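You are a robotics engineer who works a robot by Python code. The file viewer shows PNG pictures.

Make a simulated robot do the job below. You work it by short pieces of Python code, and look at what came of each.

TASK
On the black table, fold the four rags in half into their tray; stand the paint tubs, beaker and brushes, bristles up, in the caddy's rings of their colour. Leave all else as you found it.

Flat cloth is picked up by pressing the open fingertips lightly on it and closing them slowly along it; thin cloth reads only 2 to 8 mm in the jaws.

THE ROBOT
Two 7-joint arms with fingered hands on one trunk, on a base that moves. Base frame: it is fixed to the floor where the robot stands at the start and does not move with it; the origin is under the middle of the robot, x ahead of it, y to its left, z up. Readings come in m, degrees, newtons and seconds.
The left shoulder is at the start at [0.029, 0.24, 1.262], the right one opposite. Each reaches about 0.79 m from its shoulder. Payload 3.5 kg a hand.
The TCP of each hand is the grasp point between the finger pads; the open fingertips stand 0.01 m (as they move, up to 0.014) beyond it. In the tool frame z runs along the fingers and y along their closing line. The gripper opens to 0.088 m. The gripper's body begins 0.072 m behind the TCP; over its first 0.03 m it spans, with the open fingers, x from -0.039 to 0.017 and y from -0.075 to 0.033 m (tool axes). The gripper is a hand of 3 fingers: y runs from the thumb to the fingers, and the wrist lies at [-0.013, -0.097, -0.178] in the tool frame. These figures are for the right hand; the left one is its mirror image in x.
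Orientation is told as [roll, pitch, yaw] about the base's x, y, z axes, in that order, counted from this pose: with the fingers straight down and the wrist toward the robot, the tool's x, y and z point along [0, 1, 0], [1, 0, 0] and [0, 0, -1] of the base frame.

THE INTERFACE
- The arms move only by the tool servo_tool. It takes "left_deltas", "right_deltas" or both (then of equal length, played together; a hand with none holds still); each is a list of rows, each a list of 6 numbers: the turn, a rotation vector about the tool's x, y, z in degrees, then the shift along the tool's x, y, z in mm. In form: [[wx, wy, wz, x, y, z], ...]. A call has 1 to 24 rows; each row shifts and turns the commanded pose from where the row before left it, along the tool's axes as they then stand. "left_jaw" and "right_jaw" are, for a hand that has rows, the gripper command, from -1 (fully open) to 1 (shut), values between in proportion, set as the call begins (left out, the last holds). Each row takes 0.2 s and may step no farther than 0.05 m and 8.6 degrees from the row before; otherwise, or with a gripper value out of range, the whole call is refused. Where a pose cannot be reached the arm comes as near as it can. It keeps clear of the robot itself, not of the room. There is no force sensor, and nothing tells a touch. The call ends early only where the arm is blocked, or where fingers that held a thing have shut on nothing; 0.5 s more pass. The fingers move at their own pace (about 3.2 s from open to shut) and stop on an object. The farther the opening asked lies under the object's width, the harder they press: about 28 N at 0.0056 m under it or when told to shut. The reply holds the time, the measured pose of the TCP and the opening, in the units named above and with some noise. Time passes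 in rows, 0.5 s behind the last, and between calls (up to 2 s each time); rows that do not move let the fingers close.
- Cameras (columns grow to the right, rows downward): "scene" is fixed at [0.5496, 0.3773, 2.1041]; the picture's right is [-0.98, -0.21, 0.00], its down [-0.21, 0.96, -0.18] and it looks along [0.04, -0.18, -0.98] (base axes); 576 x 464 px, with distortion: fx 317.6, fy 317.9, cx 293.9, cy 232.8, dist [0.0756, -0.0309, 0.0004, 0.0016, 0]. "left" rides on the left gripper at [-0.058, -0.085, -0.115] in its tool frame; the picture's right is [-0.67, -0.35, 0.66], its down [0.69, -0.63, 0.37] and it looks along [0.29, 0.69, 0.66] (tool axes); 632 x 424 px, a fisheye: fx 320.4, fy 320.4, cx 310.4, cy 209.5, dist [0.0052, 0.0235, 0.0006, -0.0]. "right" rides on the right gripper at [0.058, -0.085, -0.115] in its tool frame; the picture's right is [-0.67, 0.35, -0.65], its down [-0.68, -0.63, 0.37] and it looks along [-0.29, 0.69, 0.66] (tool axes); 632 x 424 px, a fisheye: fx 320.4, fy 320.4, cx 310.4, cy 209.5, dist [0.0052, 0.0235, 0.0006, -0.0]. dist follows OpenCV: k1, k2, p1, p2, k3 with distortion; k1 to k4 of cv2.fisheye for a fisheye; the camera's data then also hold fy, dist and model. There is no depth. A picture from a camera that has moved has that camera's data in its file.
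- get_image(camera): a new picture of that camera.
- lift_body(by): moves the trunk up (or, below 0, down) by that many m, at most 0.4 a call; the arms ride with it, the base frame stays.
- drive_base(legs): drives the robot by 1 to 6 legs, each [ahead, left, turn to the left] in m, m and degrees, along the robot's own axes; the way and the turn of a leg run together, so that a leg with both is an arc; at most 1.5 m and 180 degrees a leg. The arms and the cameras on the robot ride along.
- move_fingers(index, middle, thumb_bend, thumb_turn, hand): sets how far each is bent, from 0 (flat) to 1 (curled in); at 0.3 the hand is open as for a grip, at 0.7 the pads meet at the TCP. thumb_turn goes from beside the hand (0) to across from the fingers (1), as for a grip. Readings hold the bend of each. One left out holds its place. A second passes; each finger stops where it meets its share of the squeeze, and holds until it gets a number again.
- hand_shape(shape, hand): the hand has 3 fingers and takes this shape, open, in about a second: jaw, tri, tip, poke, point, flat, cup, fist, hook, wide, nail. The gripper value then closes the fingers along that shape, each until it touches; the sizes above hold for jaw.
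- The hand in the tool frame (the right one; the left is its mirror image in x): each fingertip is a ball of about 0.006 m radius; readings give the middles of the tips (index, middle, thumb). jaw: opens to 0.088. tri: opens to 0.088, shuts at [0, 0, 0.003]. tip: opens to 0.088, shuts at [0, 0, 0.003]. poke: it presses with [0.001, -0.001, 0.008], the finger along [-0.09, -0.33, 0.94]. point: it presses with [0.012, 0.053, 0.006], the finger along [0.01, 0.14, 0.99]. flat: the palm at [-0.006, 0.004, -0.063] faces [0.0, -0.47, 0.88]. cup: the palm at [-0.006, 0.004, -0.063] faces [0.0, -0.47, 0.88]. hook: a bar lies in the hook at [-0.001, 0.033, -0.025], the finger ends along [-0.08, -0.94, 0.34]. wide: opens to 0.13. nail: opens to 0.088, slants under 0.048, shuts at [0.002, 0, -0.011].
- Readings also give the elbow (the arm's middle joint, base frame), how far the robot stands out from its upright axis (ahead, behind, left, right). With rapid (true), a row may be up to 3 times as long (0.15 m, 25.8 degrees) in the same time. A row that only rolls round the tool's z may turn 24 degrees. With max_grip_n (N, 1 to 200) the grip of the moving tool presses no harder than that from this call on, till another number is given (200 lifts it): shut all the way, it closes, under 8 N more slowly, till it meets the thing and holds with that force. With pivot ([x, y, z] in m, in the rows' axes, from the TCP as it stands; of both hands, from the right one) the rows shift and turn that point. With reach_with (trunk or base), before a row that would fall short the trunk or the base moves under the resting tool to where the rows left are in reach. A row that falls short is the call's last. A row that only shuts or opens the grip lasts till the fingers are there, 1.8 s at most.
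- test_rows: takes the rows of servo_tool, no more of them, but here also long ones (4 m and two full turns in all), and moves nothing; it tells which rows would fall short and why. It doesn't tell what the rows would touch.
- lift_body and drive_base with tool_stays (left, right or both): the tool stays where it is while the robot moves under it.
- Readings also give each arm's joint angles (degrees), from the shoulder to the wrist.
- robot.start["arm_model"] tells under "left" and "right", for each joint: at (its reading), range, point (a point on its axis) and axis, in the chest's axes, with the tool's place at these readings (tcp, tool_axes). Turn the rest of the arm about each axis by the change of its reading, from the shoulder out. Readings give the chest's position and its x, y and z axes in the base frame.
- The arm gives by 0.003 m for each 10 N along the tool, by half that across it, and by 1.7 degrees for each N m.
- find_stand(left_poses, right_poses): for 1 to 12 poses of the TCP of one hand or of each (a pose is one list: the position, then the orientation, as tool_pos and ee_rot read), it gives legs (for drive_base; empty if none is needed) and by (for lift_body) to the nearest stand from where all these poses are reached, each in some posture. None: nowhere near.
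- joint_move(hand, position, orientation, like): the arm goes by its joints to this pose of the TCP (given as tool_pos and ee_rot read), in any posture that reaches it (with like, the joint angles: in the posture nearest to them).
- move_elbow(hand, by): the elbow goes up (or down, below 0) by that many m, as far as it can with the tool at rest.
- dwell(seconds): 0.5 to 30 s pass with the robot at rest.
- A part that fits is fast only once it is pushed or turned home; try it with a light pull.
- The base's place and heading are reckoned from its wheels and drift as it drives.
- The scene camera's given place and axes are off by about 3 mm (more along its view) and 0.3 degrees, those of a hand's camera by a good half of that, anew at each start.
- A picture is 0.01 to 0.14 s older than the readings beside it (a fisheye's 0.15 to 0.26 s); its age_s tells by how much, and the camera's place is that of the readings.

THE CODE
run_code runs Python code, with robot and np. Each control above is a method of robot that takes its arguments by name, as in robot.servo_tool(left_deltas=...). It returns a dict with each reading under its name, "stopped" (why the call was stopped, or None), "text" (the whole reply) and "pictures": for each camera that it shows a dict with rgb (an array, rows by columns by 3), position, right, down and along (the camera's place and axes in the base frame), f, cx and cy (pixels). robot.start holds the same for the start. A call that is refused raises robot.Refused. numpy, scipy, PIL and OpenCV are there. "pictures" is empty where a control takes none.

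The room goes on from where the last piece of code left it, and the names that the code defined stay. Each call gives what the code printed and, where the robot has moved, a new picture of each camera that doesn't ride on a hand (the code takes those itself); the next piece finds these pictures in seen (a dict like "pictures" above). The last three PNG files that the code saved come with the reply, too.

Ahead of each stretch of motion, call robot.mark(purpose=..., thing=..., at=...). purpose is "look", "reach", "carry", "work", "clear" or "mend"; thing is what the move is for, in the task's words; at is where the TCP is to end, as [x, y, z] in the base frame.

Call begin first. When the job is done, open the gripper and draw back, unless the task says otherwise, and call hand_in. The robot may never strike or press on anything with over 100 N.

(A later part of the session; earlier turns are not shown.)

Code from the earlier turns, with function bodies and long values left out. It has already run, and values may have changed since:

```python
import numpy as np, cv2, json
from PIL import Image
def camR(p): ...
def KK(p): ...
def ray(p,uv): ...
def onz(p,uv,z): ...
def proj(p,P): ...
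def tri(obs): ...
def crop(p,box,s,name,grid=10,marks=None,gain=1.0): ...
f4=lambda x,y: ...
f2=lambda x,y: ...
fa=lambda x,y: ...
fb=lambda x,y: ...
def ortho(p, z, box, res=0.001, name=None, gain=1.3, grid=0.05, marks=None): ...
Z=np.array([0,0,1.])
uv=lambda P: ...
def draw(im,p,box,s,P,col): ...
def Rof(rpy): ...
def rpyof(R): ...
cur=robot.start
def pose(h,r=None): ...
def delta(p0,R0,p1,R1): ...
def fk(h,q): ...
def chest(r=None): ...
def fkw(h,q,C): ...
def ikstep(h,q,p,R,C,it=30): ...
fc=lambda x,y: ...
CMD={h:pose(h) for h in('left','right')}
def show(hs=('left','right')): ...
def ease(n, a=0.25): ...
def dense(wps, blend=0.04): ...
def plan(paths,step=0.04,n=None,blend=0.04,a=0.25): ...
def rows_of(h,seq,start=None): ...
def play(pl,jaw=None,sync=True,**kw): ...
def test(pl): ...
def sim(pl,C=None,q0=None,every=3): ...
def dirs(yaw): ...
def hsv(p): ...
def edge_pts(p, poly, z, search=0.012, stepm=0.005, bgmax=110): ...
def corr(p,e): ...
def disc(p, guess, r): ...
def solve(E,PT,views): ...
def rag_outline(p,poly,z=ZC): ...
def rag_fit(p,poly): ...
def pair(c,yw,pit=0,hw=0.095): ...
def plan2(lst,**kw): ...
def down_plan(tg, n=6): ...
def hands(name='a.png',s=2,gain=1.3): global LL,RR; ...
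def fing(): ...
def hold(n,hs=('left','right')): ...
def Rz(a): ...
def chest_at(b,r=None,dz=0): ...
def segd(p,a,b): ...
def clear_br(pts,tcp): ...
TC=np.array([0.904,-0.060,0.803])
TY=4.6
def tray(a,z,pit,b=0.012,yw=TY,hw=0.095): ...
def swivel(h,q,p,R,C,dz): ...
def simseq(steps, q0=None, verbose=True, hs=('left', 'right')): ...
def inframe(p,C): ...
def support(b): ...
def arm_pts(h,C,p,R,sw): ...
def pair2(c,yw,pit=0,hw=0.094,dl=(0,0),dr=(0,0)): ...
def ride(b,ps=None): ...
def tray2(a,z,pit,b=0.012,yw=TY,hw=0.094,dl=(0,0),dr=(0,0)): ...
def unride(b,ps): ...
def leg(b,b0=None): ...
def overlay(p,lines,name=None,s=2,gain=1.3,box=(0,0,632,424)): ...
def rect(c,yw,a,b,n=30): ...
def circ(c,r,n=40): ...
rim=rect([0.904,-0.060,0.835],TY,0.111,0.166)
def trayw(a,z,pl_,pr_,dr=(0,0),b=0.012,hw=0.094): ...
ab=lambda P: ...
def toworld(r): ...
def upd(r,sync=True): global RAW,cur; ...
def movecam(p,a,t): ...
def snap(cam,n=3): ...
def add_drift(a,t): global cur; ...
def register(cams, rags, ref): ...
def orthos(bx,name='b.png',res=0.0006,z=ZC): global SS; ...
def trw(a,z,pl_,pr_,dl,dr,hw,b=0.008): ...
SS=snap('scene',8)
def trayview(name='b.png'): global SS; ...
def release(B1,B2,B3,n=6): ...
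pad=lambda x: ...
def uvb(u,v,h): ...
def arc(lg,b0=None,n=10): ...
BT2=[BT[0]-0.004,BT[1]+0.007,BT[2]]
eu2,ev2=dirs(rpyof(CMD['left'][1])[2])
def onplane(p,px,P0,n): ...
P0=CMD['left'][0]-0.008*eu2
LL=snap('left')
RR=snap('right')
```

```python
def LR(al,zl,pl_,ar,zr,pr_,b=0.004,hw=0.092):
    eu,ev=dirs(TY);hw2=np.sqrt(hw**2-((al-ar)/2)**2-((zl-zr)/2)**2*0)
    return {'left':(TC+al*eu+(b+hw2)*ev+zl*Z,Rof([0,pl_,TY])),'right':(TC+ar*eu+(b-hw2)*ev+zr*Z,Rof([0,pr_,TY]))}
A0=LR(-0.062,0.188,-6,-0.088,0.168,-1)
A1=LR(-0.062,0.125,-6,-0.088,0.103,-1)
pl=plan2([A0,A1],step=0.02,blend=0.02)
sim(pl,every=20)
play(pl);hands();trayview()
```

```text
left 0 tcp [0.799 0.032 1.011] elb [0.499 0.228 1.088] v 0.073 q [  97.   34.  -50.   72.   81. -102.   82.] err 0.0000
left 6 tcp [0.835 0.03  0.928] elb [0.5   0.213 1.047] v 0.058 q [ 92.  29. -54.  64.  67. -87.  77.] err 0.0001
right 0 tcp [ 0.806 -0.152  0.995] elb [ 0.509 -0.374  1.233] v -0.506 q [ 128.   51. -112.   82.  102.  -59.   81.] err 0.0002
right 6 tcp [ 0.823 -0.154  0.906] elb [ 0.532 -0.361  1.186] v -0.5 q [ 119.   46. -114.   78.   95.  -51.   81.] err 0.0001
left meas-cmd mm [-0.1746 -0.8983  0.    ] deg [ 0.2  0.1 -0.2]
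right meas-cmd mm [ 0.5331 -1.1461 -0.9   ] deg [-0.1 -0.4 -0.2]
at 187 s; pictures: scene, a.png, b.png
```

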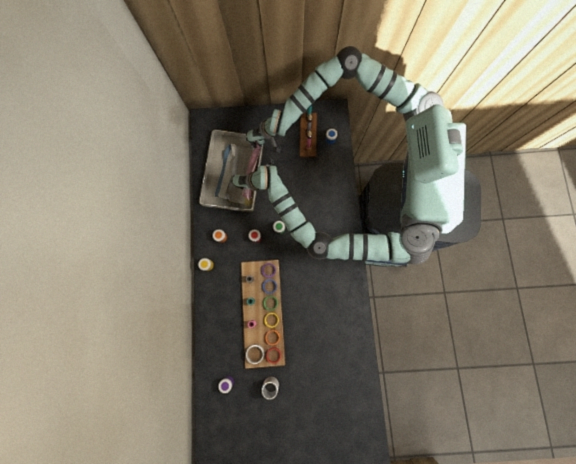

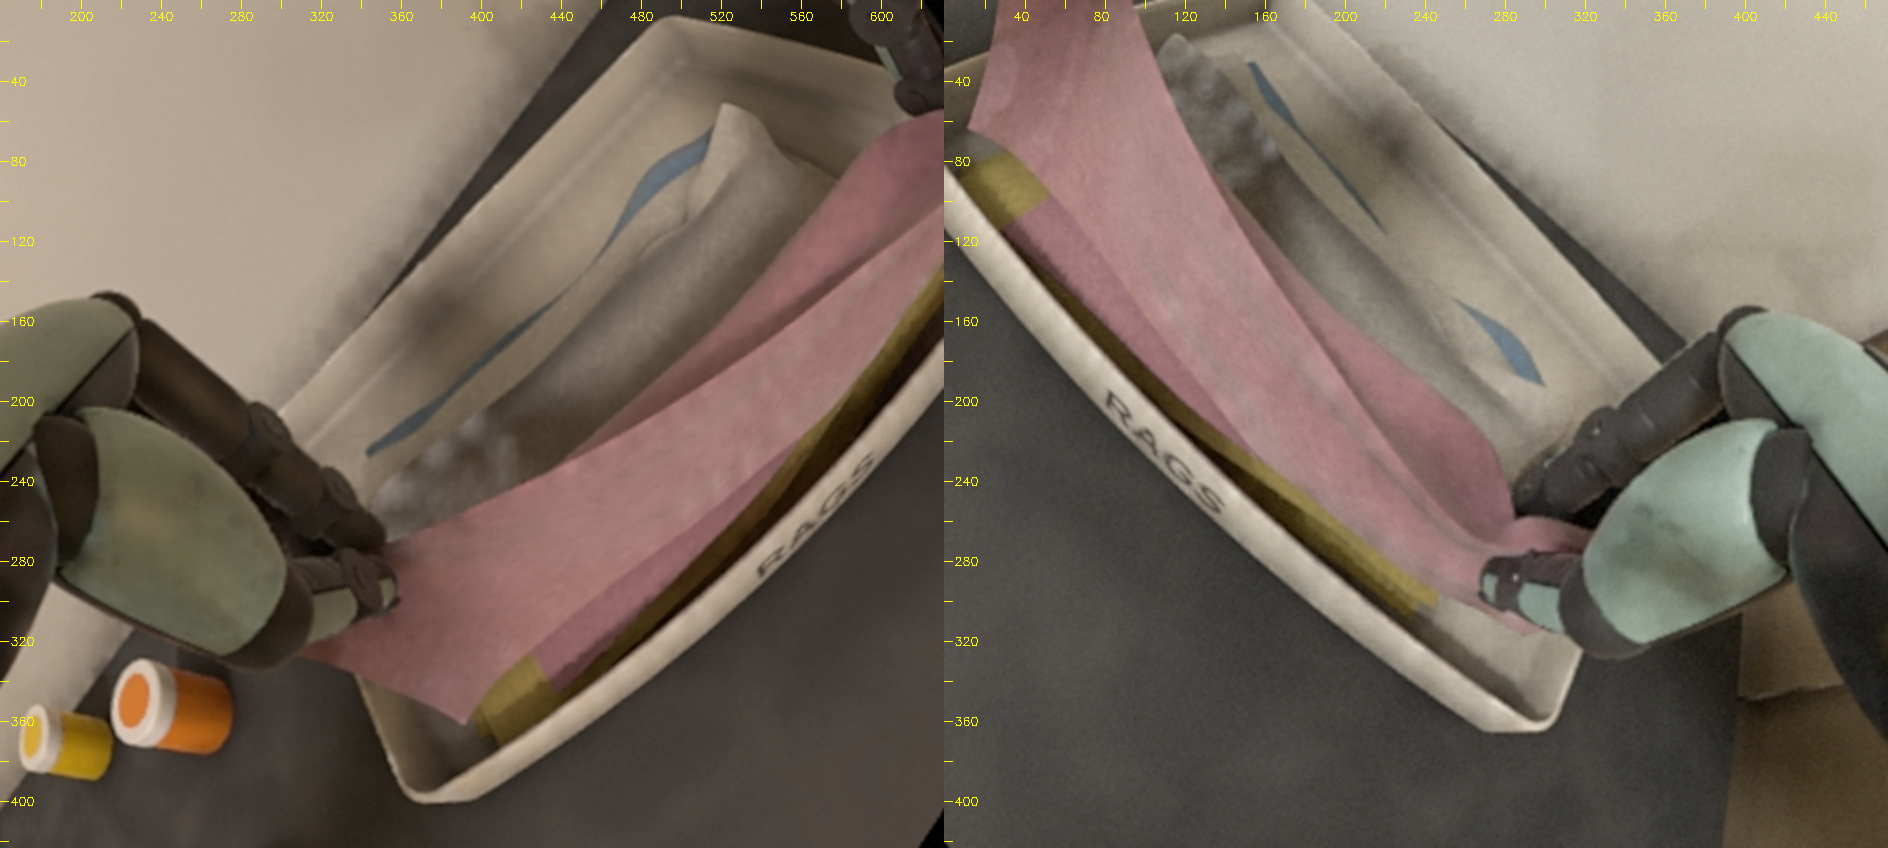

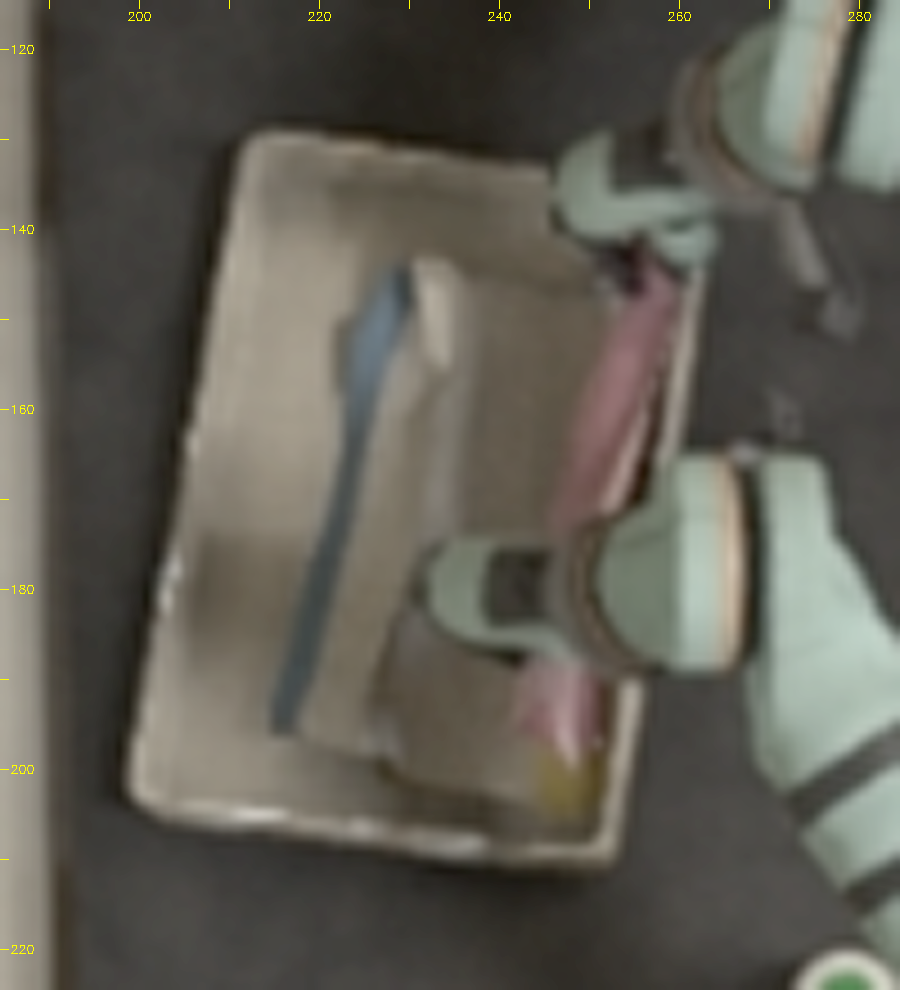

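```python
for nm,obs in dict(near=[(LL,(392,361)),(RR,(12,63))],far=[(LL,(437,344)),(RR,(31,111))]).items():
    X,e=tri(obs);print(nm,ab(X),np.round(e,4))
for px in [(31,111),(80,165),(120,205),(155,230)]:
    print('far edge',ab(np.array(onz(RR,px,0.803+0.009)).reshape(-1,3)[0]))
for px,zz in [((292,317),0.04),((240,290),0.035),((200,262),0.035),((150,220),0.035),((100,155),0.036)]:
    print('near edge',ab(np.array(onz(RR,px,0.803+zz)).reshape(-1,3)[0]))
Image.fromarray(np.hstack([crop(RR,(0,40,320,340),3,None,gain=1.4,grid=10),crop(LL,(360,80,632,380),3,None,gain=1.5,grid=10)])).save('a.png')
```

```text
near [[-0.086  0.125  0.039]] [0.0001 0.0001]
far [[-0.086  0.101  0.012]] [0.0006 0.0006]
far edge [[-0.084  0.102  0.009]]
far edge [[-0.083  0.045  0.009]]
far edge [[-0.082  0.004  0.009]]
far edge [[-0.077 -0.026  0.009]]
near edge [[-0.075 -0.136  0.04 ]]
near edge [[-0.081 -0.094  0.035]]
near edge [[-0.085 -0.061  0.035]]
near edge [[-0.087 -0.02   0.035]]
near edge [[-0.08   0.032  0.036]]
at 187 s; pictures: a.png
```

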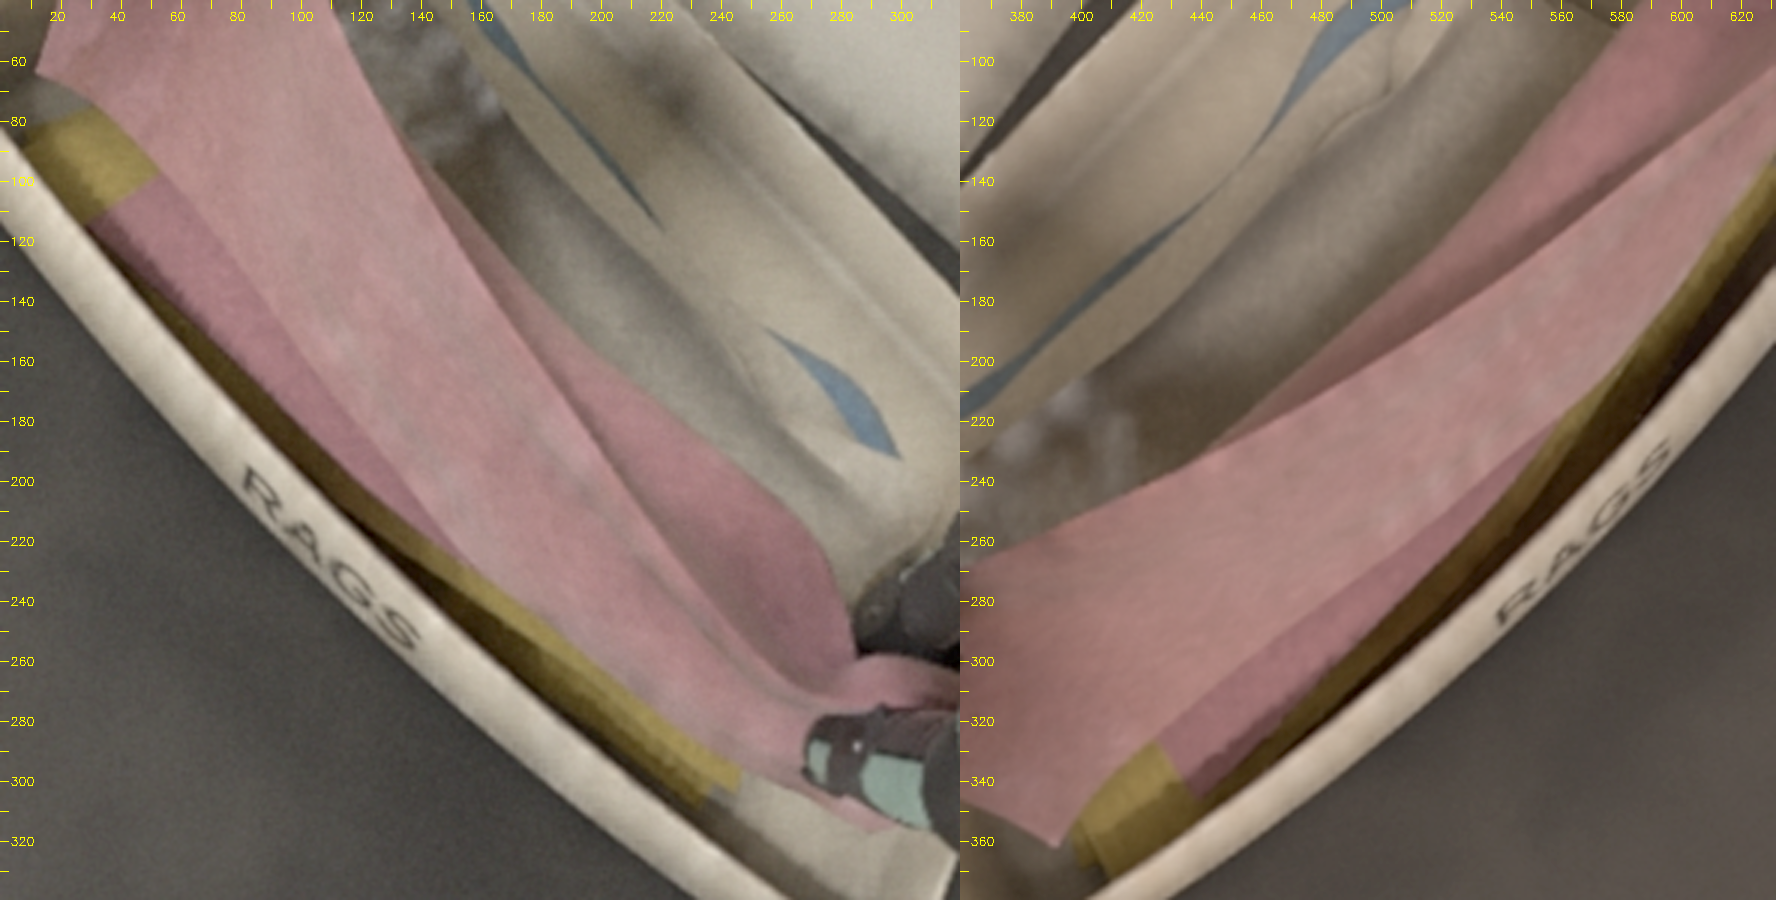

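```python
robot.mark(purpose='work',thing='fold the pink rag in half into the tray',at=[float(x) for x in TC+np.array([-0.01,0,0.045])])
A2=LR(-0.063,0.094,-6,-0.089,0.072,-1,b=-0.007)
A3=LR(-0.024,0.071,-15,-0.047,0.06,-8,b=-0.007)
A4=LR(0.003,0.046,-24,-0.018,0.044,-14,b=-0.007)
pl=plan2([A2,A3,A4],step=0.016,blend=0.008)
o=sim(pl,every=30);print(len(pl['left']),[round(clear_br(o['right'][i][1],pl['right'][i][0]),3) for i in range(0,len(pl['left']),3)])
play(pl);hands();trayview()
```

```text
left 0 tcp [0.835 0.028 0.923] elb [0.5   0.211 1.043] v 0.057 q [ 91.  28. -54.  64.  66. -87.  77.] err 0.0001
left 10 tcp [0.9   0.024 0.849] elb [0.496 0.175 1.003] v 0.023 q [ 86.  20. -63.  47.  33. -55.  81.] err 0.0002
right 0 tcp [ 0.823 -0.155  0.902] elb [ 0.534 -0.364  1.181] v -0.504 q [ 118.   46. -113.   78.   93.  -52.   82.] err 0.0001
right 10 tcp [ 0.894 -0.16   0.847] elb [ 0.55  -0.339  1.118] v -0.484 q [ 108.   38. -114.   63.   68.  -38.   92.] err 0.0001
11 [np.float64(0.091), np.float64(0.072), np.float64(0.072), np.float64(0.054)]
left meas-cmd mm [-0.2216 -0.6676  0.3   ] deg [ 0.1  0.  -0. ]
right meas-cmd mm [ 0.7505 -1.3745 -0.4   ] deg [ 0.1  0.  -0.1]
at 190 s; pictures: scene, a.png, b.png
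```

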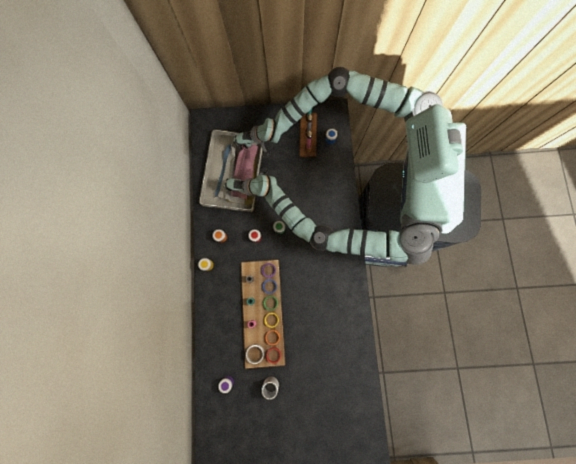

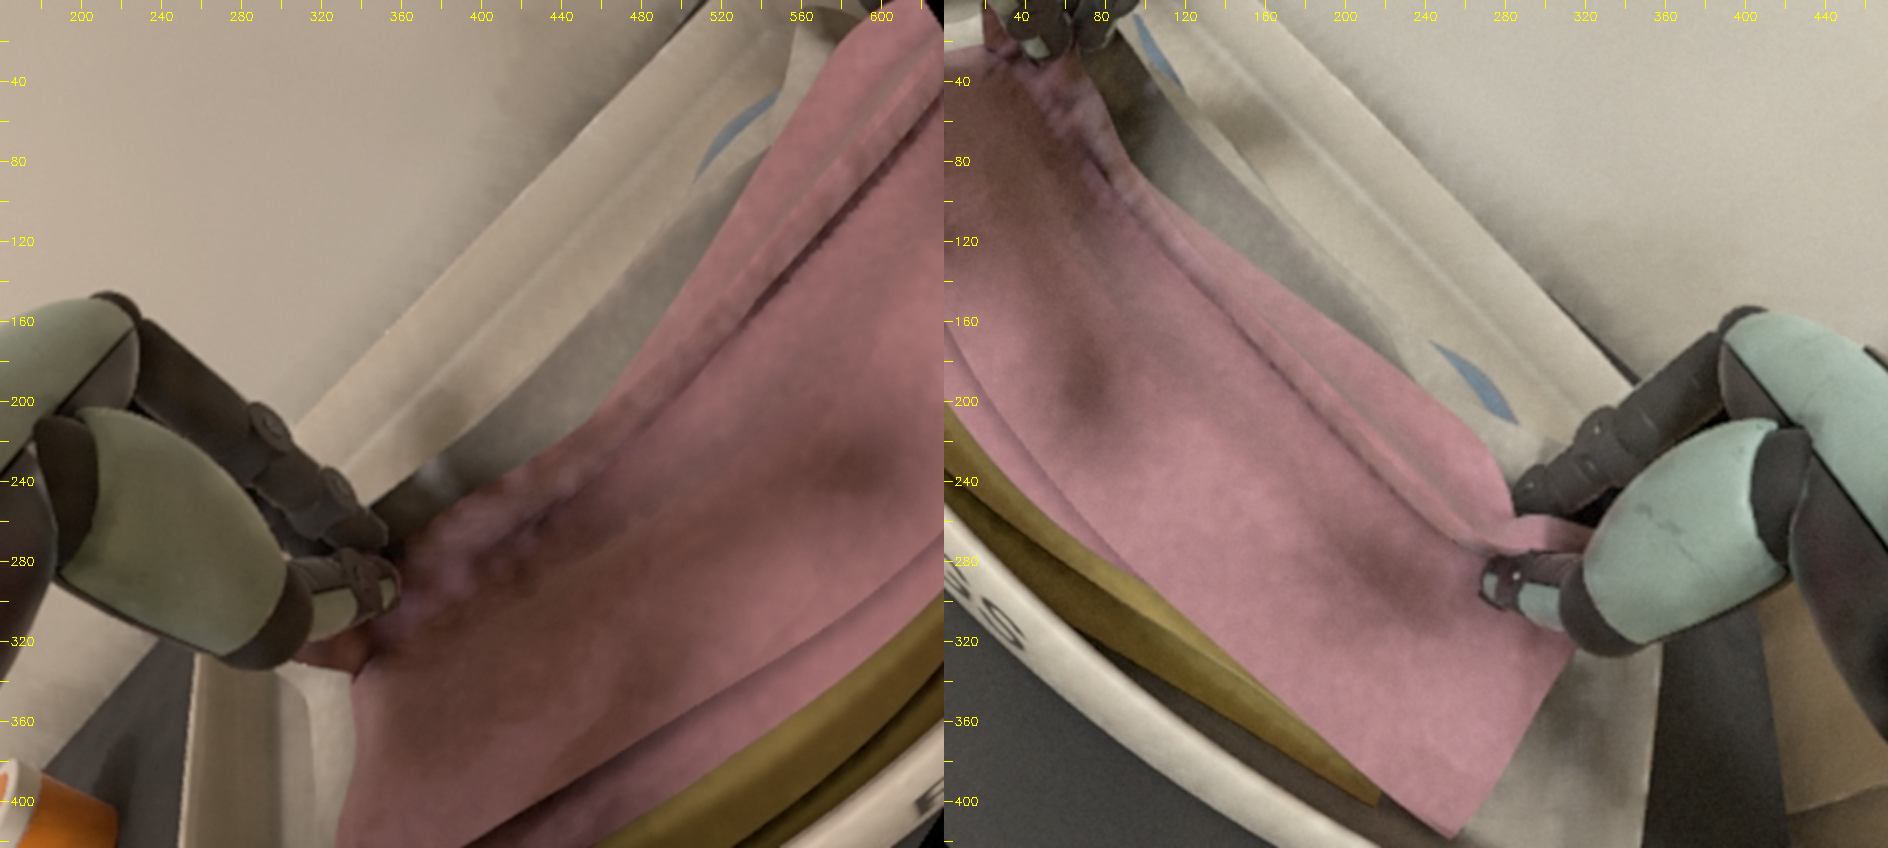

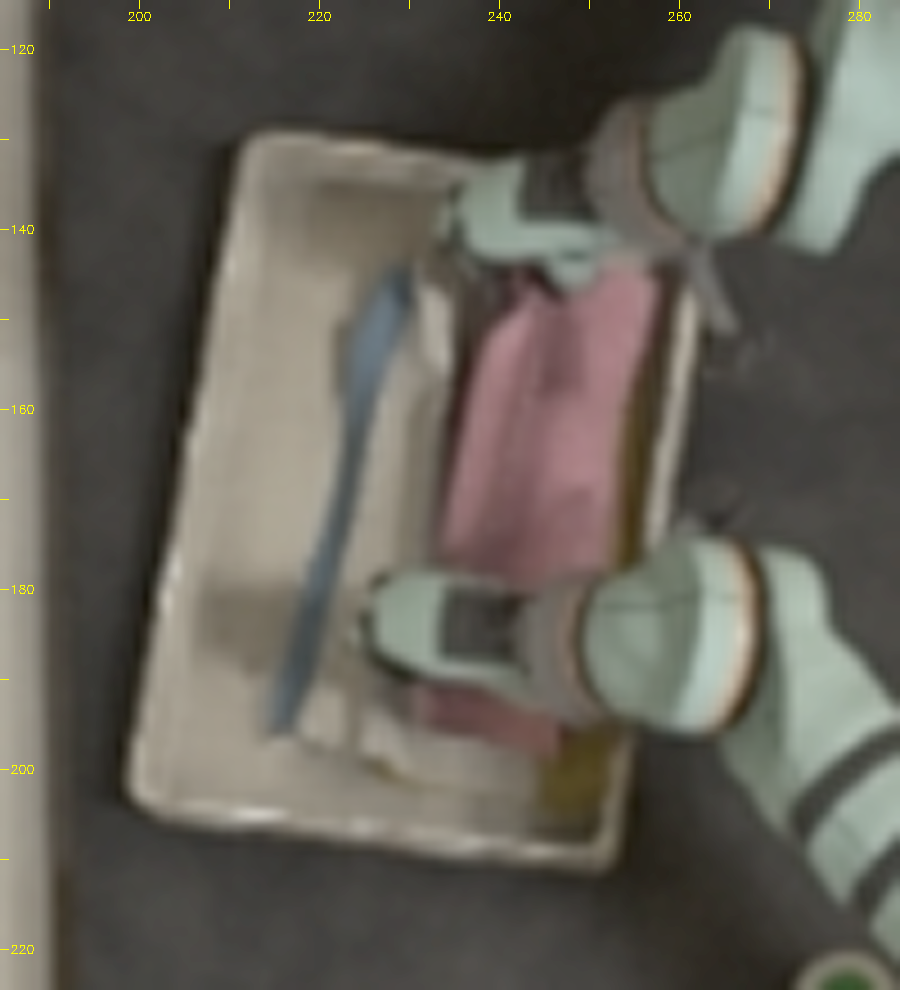

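```python
B1=LR(0.022,0.053,-33,0.002,0.05,-23,b=-0.007)
B2=LR(0.022,0.098,-33,0.002,0.095,-23,b=-0.007)
B3=tray2(-0.06,0.19,-14,hw=0.094,b=-0.007)
B3['left']=(np.array([0.67,0.135,0.945]),Rof([0,-3,10]))
pl=release(B1,B2,B3)
o=sim(pl,every=4);print(len(pl['left']),[round(clear_br(o['right'][i][1],pl['right'][i][0]),3) for i in range(0,len(pl['left']),2)])
print('shoulder L',uv(o['left'][0][1][1]),o['left'][0][1][1])
q=o['left'][-1][0]
for nm,P,ps in [('yellow',(0.912,0.348,0.838),(-15,-20,-25,-30)),('orange',(0.887,0.2235,0.838),(-5,-10,-15,-20)),('red',(0.747,0.194,0.84),(0,)),('rring',(0.574,0.624,0.851),(0,))]:
    for p_ in ps:
        qq=q.copy();F=dense([B3['left'],(np.array(P),Rof([0,p_,14]))])[0]
        for t in np.linspace(0,1,12): qq,e=ikstep('left',qq,*F(t),chest())
        pts=fkw('left',qq,chest())[2];print(nm,p_,'err %.4f'%e,qq.round(0),'sw %.3f'%np.linalg.norm(pts[5]-pts[1]),pts[3].round(3))
```

```text
left 0 tcp [0.902 0.025 0.85 ] elb [0.496 0.174 1.   ] v 0.023 q [ 86.  20. -62.  47.  31. -54.  81.] err 0.0002
left 4 tcp [0.915 0.026 0.855] elb [0.495 0.169 0.996] v 0.018 q [ 86.  19. -63.  45.  21. -49.  87.] err 0.0000
left 8 tcp [0.903 0.033 0.904] elb [0.496 0.2   1.011] v 0.048 q [ 86.  25. -60.  58.  28. -59.  86.] err 0.0001
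left 12 tcp [0.786 0.084 0.925] elb [0.462 0.297 1.009] v 0.15 q [ 78.  43. -51.  94.  56. -92.  92.] err 0.0000
left 16 tcp [0.679 0.131 0.943] elb [0.423 0.36  1.035] v 0.221 q [  76.   57.  -45.  114.   84. -112.  104.] err 0.0000
left 17 tcp [0.67  0.135 0.945] elb [0.419 0.365 1.039] v 0.227 q [  76.   59.  -45.  115.   87. -113.  105.] err 0.0002
right 0 tcp [ 0.896 -0.159  0.848] elb [ 0.55  -0.339  1.118] v -0.484 q [ 107.   38. -114.   63.   66.  -38.   94.] err 0.0001
right 4 tcp [ 0.91  -0.158  0.852] elb [ 0.551 -0.34   1.108] v -0.486 q [ 105.   38. -112.   62.   52.  -39.  104.] err 0.0000
right 8 tcp [ 0.914 -0.158  0.884] elb [ 0.549 -0.345  1.125] v -0.49 q [ 108.   40. -112.   64.   53.  -40.  104.] err 0.0000
right 12 tcp [ 0.887 -0.161  0.94 ] elb [ 0.536 -0.363  1.176] v -0.503 q [ 117.   46. -113.   74.   67.  -44.   96.] err 0.0000
right 16 tcp [ 0.855 -0.165  0.989] elb [ 0.518 -0.379  1.215] v -0.513 q [ 125.   51. -113.   80.   82.  -50.   88.] err 0.0000
right 17 tcp [ 0.852 -0.165  0.993] elb [ 0.516 -0.38   1.218] v -0.514 q [ 125.   51. -113.   81.   83.  -50.   88.] err 0.0001
18 [np.float64(0.05), np.float64(0.046), np.float64(0.04), np.float64(0.04), np.float64(0.06), np.float64(0.084), np.float64(0.097), np.float64(0.113), np.float64(0.13)]
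shoulder L [0.2413 0.0889] [0.205  0.1552 1.0813]
yellow -15 err 0.0118 [ 85.  36. -50.  18.  70. -37.  21.] sw 0.589 [0.485 0.256 1.025]
yellow -20 err 0.0018 [ 85.  32. -42.  11.  65. -29.  13.] sw 0.590 [0.49  0.241 1.025]
yellow -25 err 0.0001 [ 78.  38. -46.  28.  50. -27.  34.] sw 0.584 [0.47  0.277 1.002]
yellow -30 err 0.0000 [ 75.  40. -47.  35.  35. -24.  49.] sw 0.578 [0.459 0.292 0.99 ]
orange -5 err 0.0001 [ 84.  31. -46.  35.  60. -62.  48.] sw 0.578 [0.489 0.236 1.018]
orange -10 err 0.0000 [ 80.  35. -47.  44.  54. -60.  55.] sw 0.565 [0.479 0.257 1.004]
orange -15 err 0.0001 [ 77.  37. -48.  51.  47. -58.  62.] sw 0.555 [0.47  0.272 0.994]
orange -20 err 0.0000 [ 75.  38. -49.  56.  39. -55.  68.] sw 0.545 [0.462 0.283 0.985]
red 0 err 0.0000 [ 67.  51. -45.  91.  69. -92.  84.] sw 0.452 [0.418 0.349 0.985]
rring 0 err 0.0000 [ 27.  86. -14.  59. 113. -60.  -1.] sw 0.539 [0.236 0.457 1.046]
at 190 s; pictures: none, as the robot has not moved
```

```python
robot.mark(purpose='clear',thing='pink rag',at=[float(x) for x in B3['left'][0]])
play(pl,jaw=-1);hands();trayview();show()
```

```text
left meas-cmd mm [-0.1 -1.5  0. ] deg [-0.  -0.  -0.2]
right meas-cmd mm [ 0.4066 -1.8134  0.3   ] deg [-0.1 -0.1  0. ]
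left [0.6699, 0.1335, 0.945] [0.0, -3.0, 9.84] gap 0.087 elb [0.414, 0.367, 1.055] q [78.6, 60.7, -48.6, 115.6, 87.1, -110.2, 105.5]
right [0.8527, -0.1673, 0.9933] [-0.1, -14.1, 4.64] gap 0.0823 elb [0.51, -0.382, 1.221] q [125.8, 51.0, -113.7, 80.6, 83.6, -50.1, 87.4]
t 194.8 base [0.1225, -0.0887, np.float64(5.34)] chest [0.1658, -0.0855, 1.0763] pitch 13.5 [-0.159, 0.296] [0.78, 0.26, 0.5, 0.4]
at 195 s; pictures: scene, a.png, b.png
```

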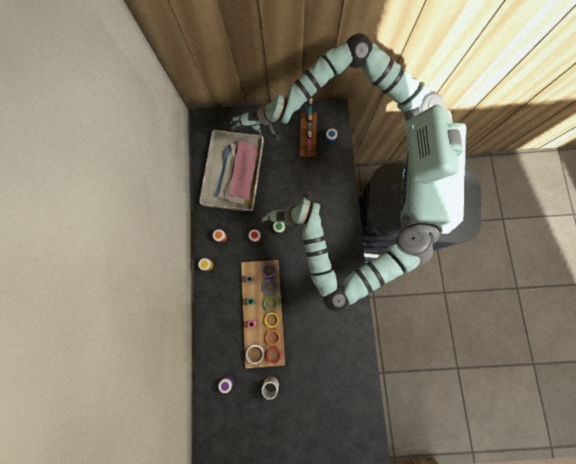

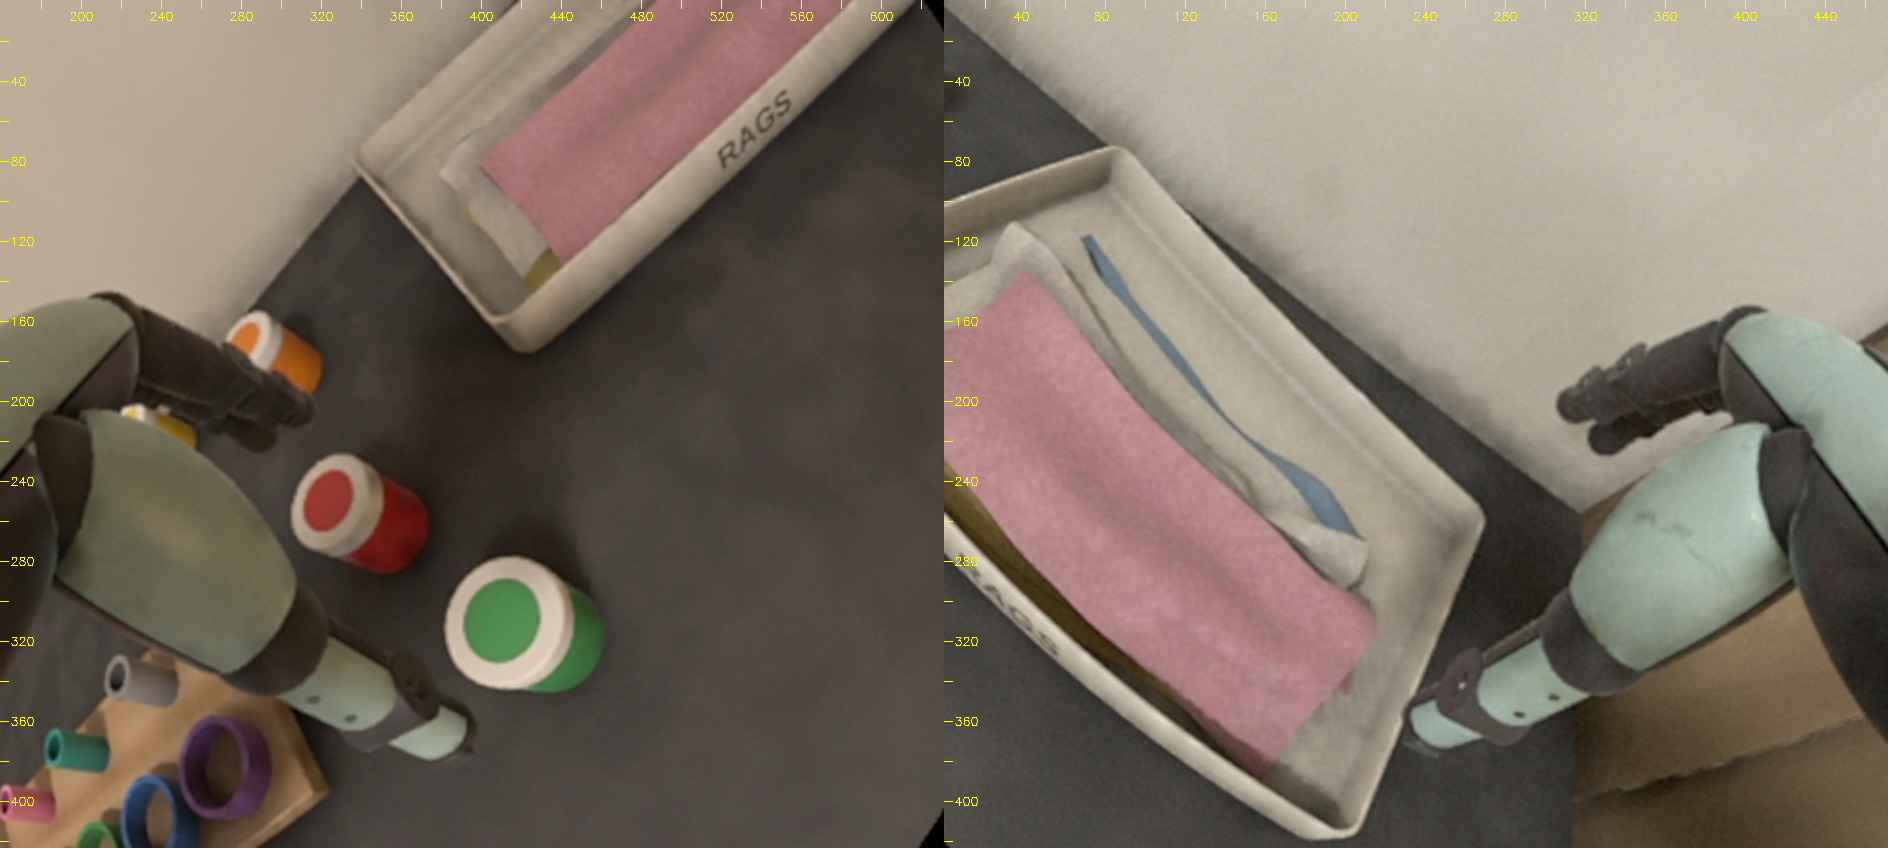

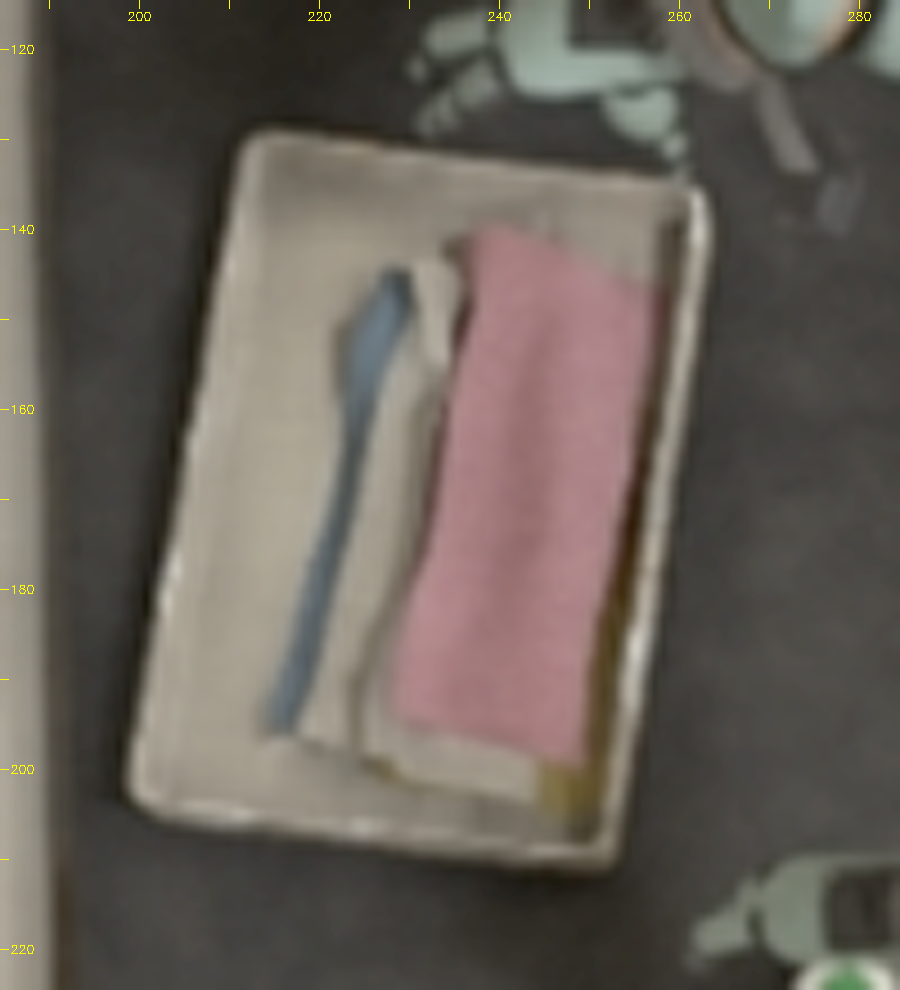

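```python
Lt1,Rt1=LL,RR
for nm,obs in dict(foldL=[(LL,(399,82)),(RR,(38,135)),(SS,(228.5,194))],foldR=[(RR,(215,310)),(SS,(237.5,139.3))],nearR=[(RR,(160,388)),(SS,(258,147))],whiteFL=[(LL,(379,87)),(RR,(36,111))]).items():
    X,e=tri(obs);print(nm,ab(X),np.round(e,4))
for nm,px,z in [('nearL',(249.3,199.7),0.012),('near mid',(252.5,175),0.012),('fold mid',(233,175),0.03),('fold mid2',(235,158),0.03),('white nearL',(244,204),0.01),('white foldL',(218,197),0.01),('blue fold',(219,175),0.008)]:
    print(nm,ab(np.array(onz(SS,px,0.803+z)).reshape(-1,3)[0]))
RRh=snap('right',8)
Image.fromarray(np.hstack([crop(RRh,(0,90,260,410),3,None,gain=1.2,grid=10),crop(snap('left',8),(360,0,600,160),4,None,gain=1.3,grid=10)[:640].repeat(1,0) if 0 else cv2.copyMakeBorder(crop(snap('left',8),(360,0,600,160),4,None,gain=1.3,grid=10),0,320,0,0,0)])).save('a.png')
```

```text
foldL [[-0.002  0.106  0.034]] [0.0009 0.0025 0.0032]
foldR [[-0.005 -0.131  0.04 ]] [0.0005 0.0005]
nearR [[-0.086 -0.131 -0.005]] [0.0019 0.0019]
whiteFL [[0.012 0.126 0.04 ]] [0.0012 0.0012]
nearL [[-0.089  0.115  0.012]]
near mid [[-0.086  0.006  0.012]]
fold mid [[-0.008  0.024  0.03 ]]
fold mid2 [[-0.005 -0.052  0.03 ]]
white nearL [[-0.069  0.136  0.01 ]]
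white foldL [[0.043 0.121 0.01 ]]
blue fold [[0.056 0.024 0.008]]
at 195 s; pictures: a.png
```

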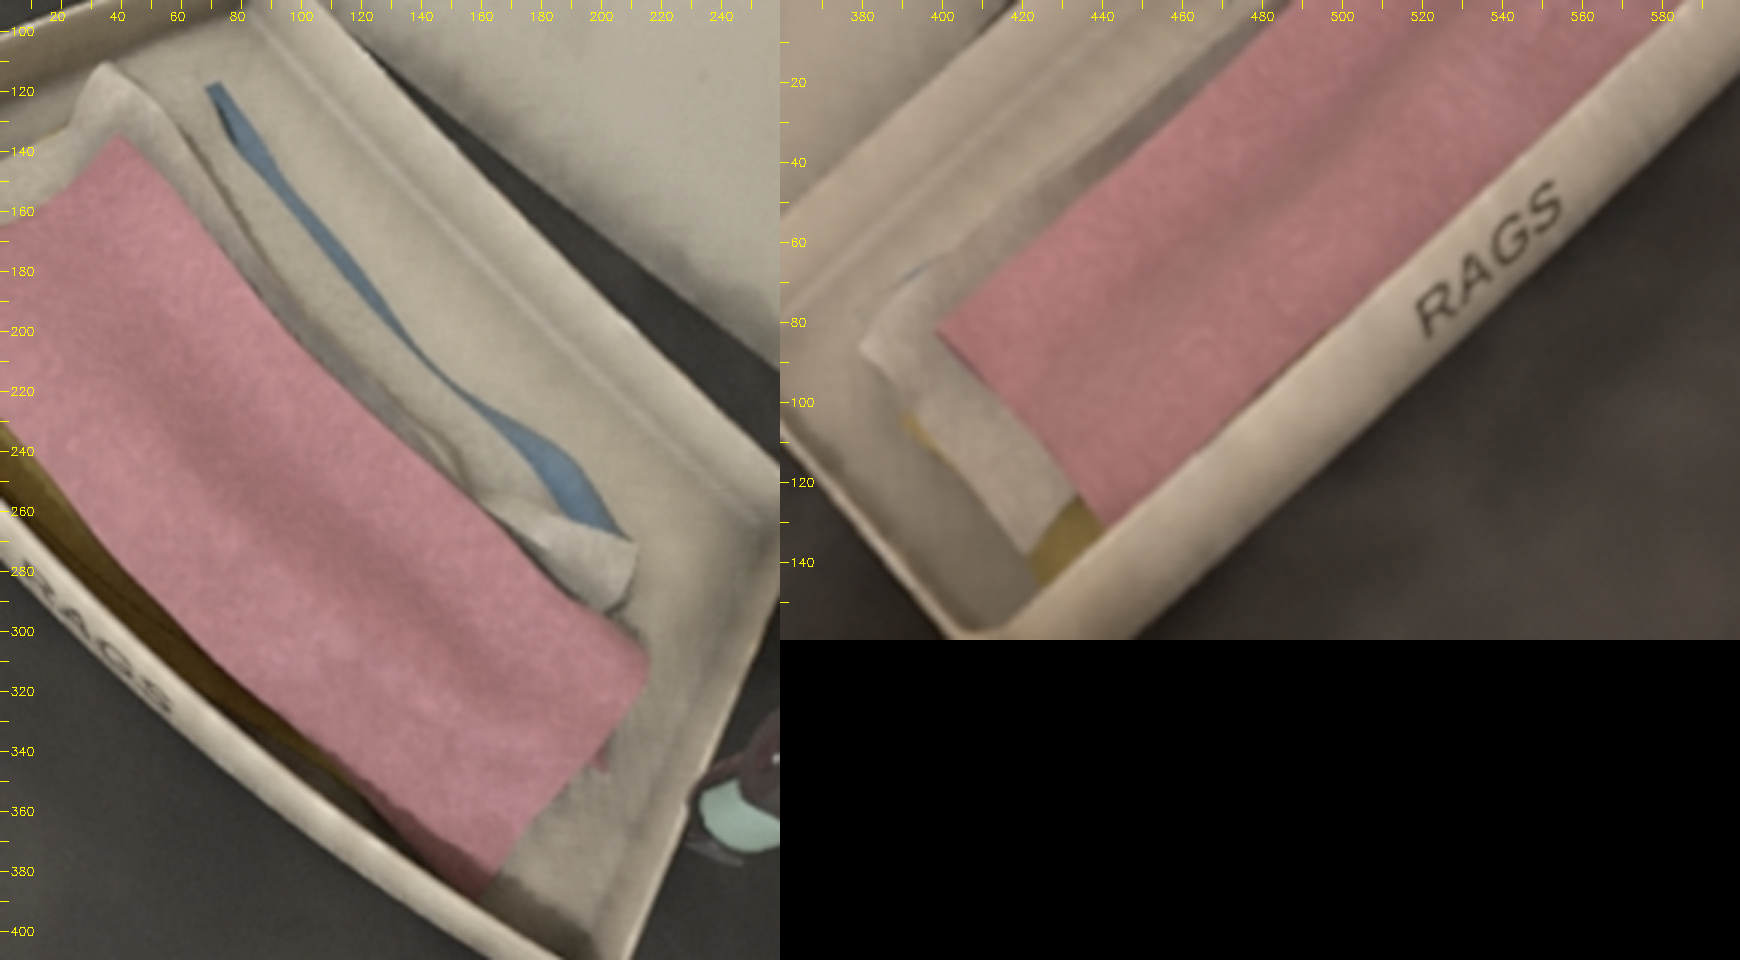

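```python
print(ab(np.array(onz(RR,(200,345),0.81)).reshape(-1,3)[0]))
H0=LR(-0.014,0.082,-5,-0.016,0.082,-5,b=-0.014,hw=0.09)
Hm={'left':(np.array([0.83,0.05,0.935]),Rof([0,-5,6])),'right':(H0['right'][0]+np.array([-0.01,0,0.04]),Rof([0,-7,TY]))}
b0=cur['robot x, y, heading']
simseq([('hm',b0,Hm),('h0',b0,H0),('grip',b0,LR(-0.014,0.03,-3,-0.016,0.03,-3,b=-0.014,hw=0.09)),('up',b0,LR(-0.02,0.2,-3,-0.02,0.2,-3,b=-0.01,hw=0.09)),
 ('fw',b0,LR(0.05,0.1,-12,0.05,0.1,-8,b=-0.005,hw=0.09)),('end',b0,LR(0.05,0.045,-25,0.05,0.045,-12,b=-0.005,hw=0.09))]);
```

```text
[[-0.028 -0.144  0.007]]
hm l elb [0.497 0.226 1.046] wr [0.717 0.051 1.104] q [ 90.  31. -52.  66.  69. -90.  77.] brush 0.249 err 0.000 minz 1.039 minv 0.072
hm r elb [ 0.541 -0.345  1.163] wr [ 0.77  -0.187  1.09 ] q [ 115.   42. -111.   61.   96.  -47.   70.] brush 0.117 err 0.000 minz 1.163 minv -0.509
h0 l elb [0.505 0.126 1.053] wr [0.771 0.018 1.054] q [ 97.  13. -54.  29.  63. -67.  57.] brush 0.226 err 0.000 minz 1.044 minv -0.026
h0 r elb [ 0.549 -0.33   1.131] wr [ 0.786 -0.187  1.054] q [ 110.   37. -109.   53.   98.  -45.   64.] brush 0.088 err 0.000 minz 1.131 minv -0.486
grip l elb [0.497 0.083 1.045] wr [0.774 0.02  1.005] q [ 98.   5. -57.  10.  66. -56.  47.] brush 0.219 err 0.003 minz 1.045 minv -0.064
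grip r elb [ 0.552 -0.317  1.096] wr [ 0.792 -0.186  1.006] q [ 104.   33. -109.   47.   99.  -43.   61.] brush 0.051 err 0.000 minz 1.096 minv -0.474
up l elb [ 0.271 -0.111  1.239] wr [ 0.381 -0.333  1.385] q [170. -23. -51.   2.  47.  89. -14.] brush 0.134 err 1.307 minz 1.056 minv -0.185
up r elb [ 0.538 -0.325  1.18 ] wr [ 0.787 -0.182  1.176] q [ 118.   39. -103.   48.  113.  -62.   56.] brush 0.066 err 0.000 minz 1.109 minv -0.473
fw l elb [0.5   0.091 1.062] wr [0.783 0.043 1.045] q [ 104.    8. -100.    8.  -99.   45. -160.] brush 0.196 err 0.859 minz 1.062 minv -0.150
fw r elb [ 0.543 -0.235  1.069] wr [ 0.824 -0.18   1.058] q [103.  17. -94.   8. 111. -49.  31.] brush 0.052 err 0.020 minz 1.069 minv -0.462
end l elb [0.494 0.089 1.021] wr [0.77  0.035 0.966] q [  99.    5. -117.    9. -108.   26. -127.] brush 0.227 err 0.031 minz 1.021 minv -0.065
end r elb [ 0.539 -0.235  1.037] wr [ 0.818 -0.18   0.996] q [ 97.  15. -94.   8. 102. -38.  33.] brush 0.011 err 0.019 minz 1.037 minv -0.383
at 195 s; pictures: none, as the robot has not moved
```

```python
show()
b0=cur['robot x, y, heading']
def LRb(a,z,pl_,pr_,b=-0.014): return LR(a,z,pl_,a,z,pr_,b=b,hw=0.09)
Hm={'left':(np.array([0.83,0.05,0.935]),Rof([0,-10,6])),'right':(H0['right'][0]+np.array([-0.01,0,0.04]),Rof([0,-8,TY]))}
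simseq([('hm',b0,Hm),('h0',b0,LRb(-0.018,0.082,-12,-7)),('grip',b0,LRb(-0.014,0.03,-12,-7)),('up',b0,LRb(-0.04,0.19,-12,-7)),
 ('fw',b0,LRb(0.025,0.085,-24,-16)),('bk',b0,LRb(-0.03,0.08,-15,-10)),('end',b0,LRb(0.025,0.05,-28,-17)),('rel',b0,LRb(0.032,0.055,-30,-20))]);
```

```text
left [0.6699, 0.1335, 0.945] [0.0, -3.0, 9.84] gap 0.087 elb [0.414, 0.367, 1.055] q [78.6, 60.7, -48.6, 115.6, 87.1, -110.2, 105.5]
right [0.8527, -0.1673, 0.9933] [-0.1, -14.1, 4.64] gap 0.0823 elb [0.51, -0.382, 1.221] q [125.8, 51.0, -113.7, 80.6, 83.6, -50.1, 87.4]
t 194.8 base [0.1225, -0.0887, np.float64(5.34)] chest [0.1658, -0.0855, 1.0763] pitch 13.5 [-0.159, 0.296] [0.78, 0.26, 0.5, 0.4]
hm l elb [0.493 0.237 1.038] wr [0.703 0.049 1.093] q [ 88.  33. -53.  72.  63. -88.  80.] brush 0.239 err 0.000 minz 1.034 minv 0.084
hm r elb [ 0.54  -0.346  1.164] wr [ 0.767 -0.187  1.088] q [ 115.   42. -111.   63.   93.  -46.   72.] brush 0.116 err 0.000 minz 1.164 minv -0.510
h0 l elb [0.503 0.167 1.031] wr [0.748 0.016 1.039] q [ 91.  20. -57.  47.  54. -69.  70.] brush 0.209 err 0.000 minz 1.031 minv 0.013
h0 r elb [ 0.547 -0.335  1.137] wr [ 0.778 -0.187  1.05 ] q [ 111.   39. -111.   57.   93.  -43.   69.] brush 0.087 err 0.000 minz 1.137 minv -0.488
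grip l elb [0.499 0.151 1.011] wr [0.752 0.017 0.987] q [ 89.  16. -59.  39.  49. -60.  68.] brush 0.202 err 0.000 minz 1.011 minv -0.000
grip r elb [ 0.552 -0.323  1.103] wr [ 0.782 -0.187  0.998] q [ 105.   35. -112.   52.   89.  -38.   70.] brush 0.050 err 0.000 minz 1.103 minv -0.479
up l elb [0.506 0.186 1.076] wr [0.726 0.015 1.147] q [ 98.  25. -51.  57.  64. -86.  74.] brush 0.203 err 0.000 minz 1.017 minv 0.009
up r elb [ 0.527 -0.358  1.2  ] wr [ 0.756 -0.189  1.158] q [ 122.   46. -109.   65.  102.  -54.   68.] brush 0.065 err 0.000 minz 1.118 minv -0.495
fw l elb [0.503 0.141 1.031] wr [0.761 0.017 1.011] q [ 93.  15. -61.  35.  39. -50.  71.] brush 0.211 err 0.000 minz 1.031 minv -0.012
fw r elb [ 0.551 -0.312  1.113] wr [ 0.797 -0.186  1.032] q [ 108.   33. -112.   46.   84.  -35.   71.] brush 0.072 err 0.000 minz 1.113 minv -0.493
bk l elb [0.499 0.188 1.018] wr [0.728 0.015 1.03 ] q [ 88.  23. -57.  57.  49. -71.  77.] brush 0.196 err 0.000 minz 1.018 minv -0.003
bk r elb [ 0.544 -0.347  1.15 ] wr [ 0.758 -0.189  1.041] q [ 113.   42. -115.   66.   82.  -41.   82.] brush 0.075 err 0.000 minz 1.119 minv -0.490
end l elb [0.498 0.141 1.008] wr [0.753 0.017 0.965] q [ 89.  14. -64.  34.  27. -45.  80.] brush 0.196 err 0.000 minz 1.008 minv -0.010
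end r elb [ 0.552 -0.307  1.092] wr [ 0.794 -0.186  0.995] q [ 104.   31. -114.   44.   77.  -31.   77.] brush 0.047 err 0.000 minz 1.092 minv -0.487
rel l elb [0.498 0.133 1.01 ] wr [0.757 0.017 0.964] q [ 90.  13. -65.  31.  24. -42.  82.] brush 0.203 err 0.000 minz 1.008 minv -0.017
rel r elb [ 0.552 -0.306  1.091] wr [ 0.794 -0.186  0.992] q [ 105.   31. -115.   44.   70.  -29.   83.] brush 0.046 err 0.000 minz 1.091 minv -0.454
at 195 s; pictures: none, as the robot has not moved
```

```python
H0=LRb(-0.018,0.08,-12,-7)
robot.mark(purpose='mend',thing='pink rag (fold tucked under)',at=[float(x) for x in TC+np.array([-0.014,-0.014,0.03])])
pl=plan2([Hm,H0],step=0.04,blend=0.05)
play(pl,jaw=0.1);hands();fing();trayview()
```

```text
left meas-cmd mm [ 0.7371 -1.5116 -0.1   ] deg [0.1 0.1 0.3]
right meas-cmd mm [ 0.8013 -2.4914  0.1   ] deg [-0.   0.1  0. ]
L [[-0.0052, 0.0259, 0.0034], [0.0091, 0.0248, 0.0036], [0.0003, -0.0264, 0.0027]] [0.52, 0.52, 0.53, 1.0] 0.0387 
R [[0.0051, 0.026, 0.004], [-0.0097, 0.0248, 0.0032], [0.0004, -0.0272, 0.002]] [0.52, 0.52, 0.51, 1.0] 0.0395
at 198 s; pictures: scene, a.png, b.png
```

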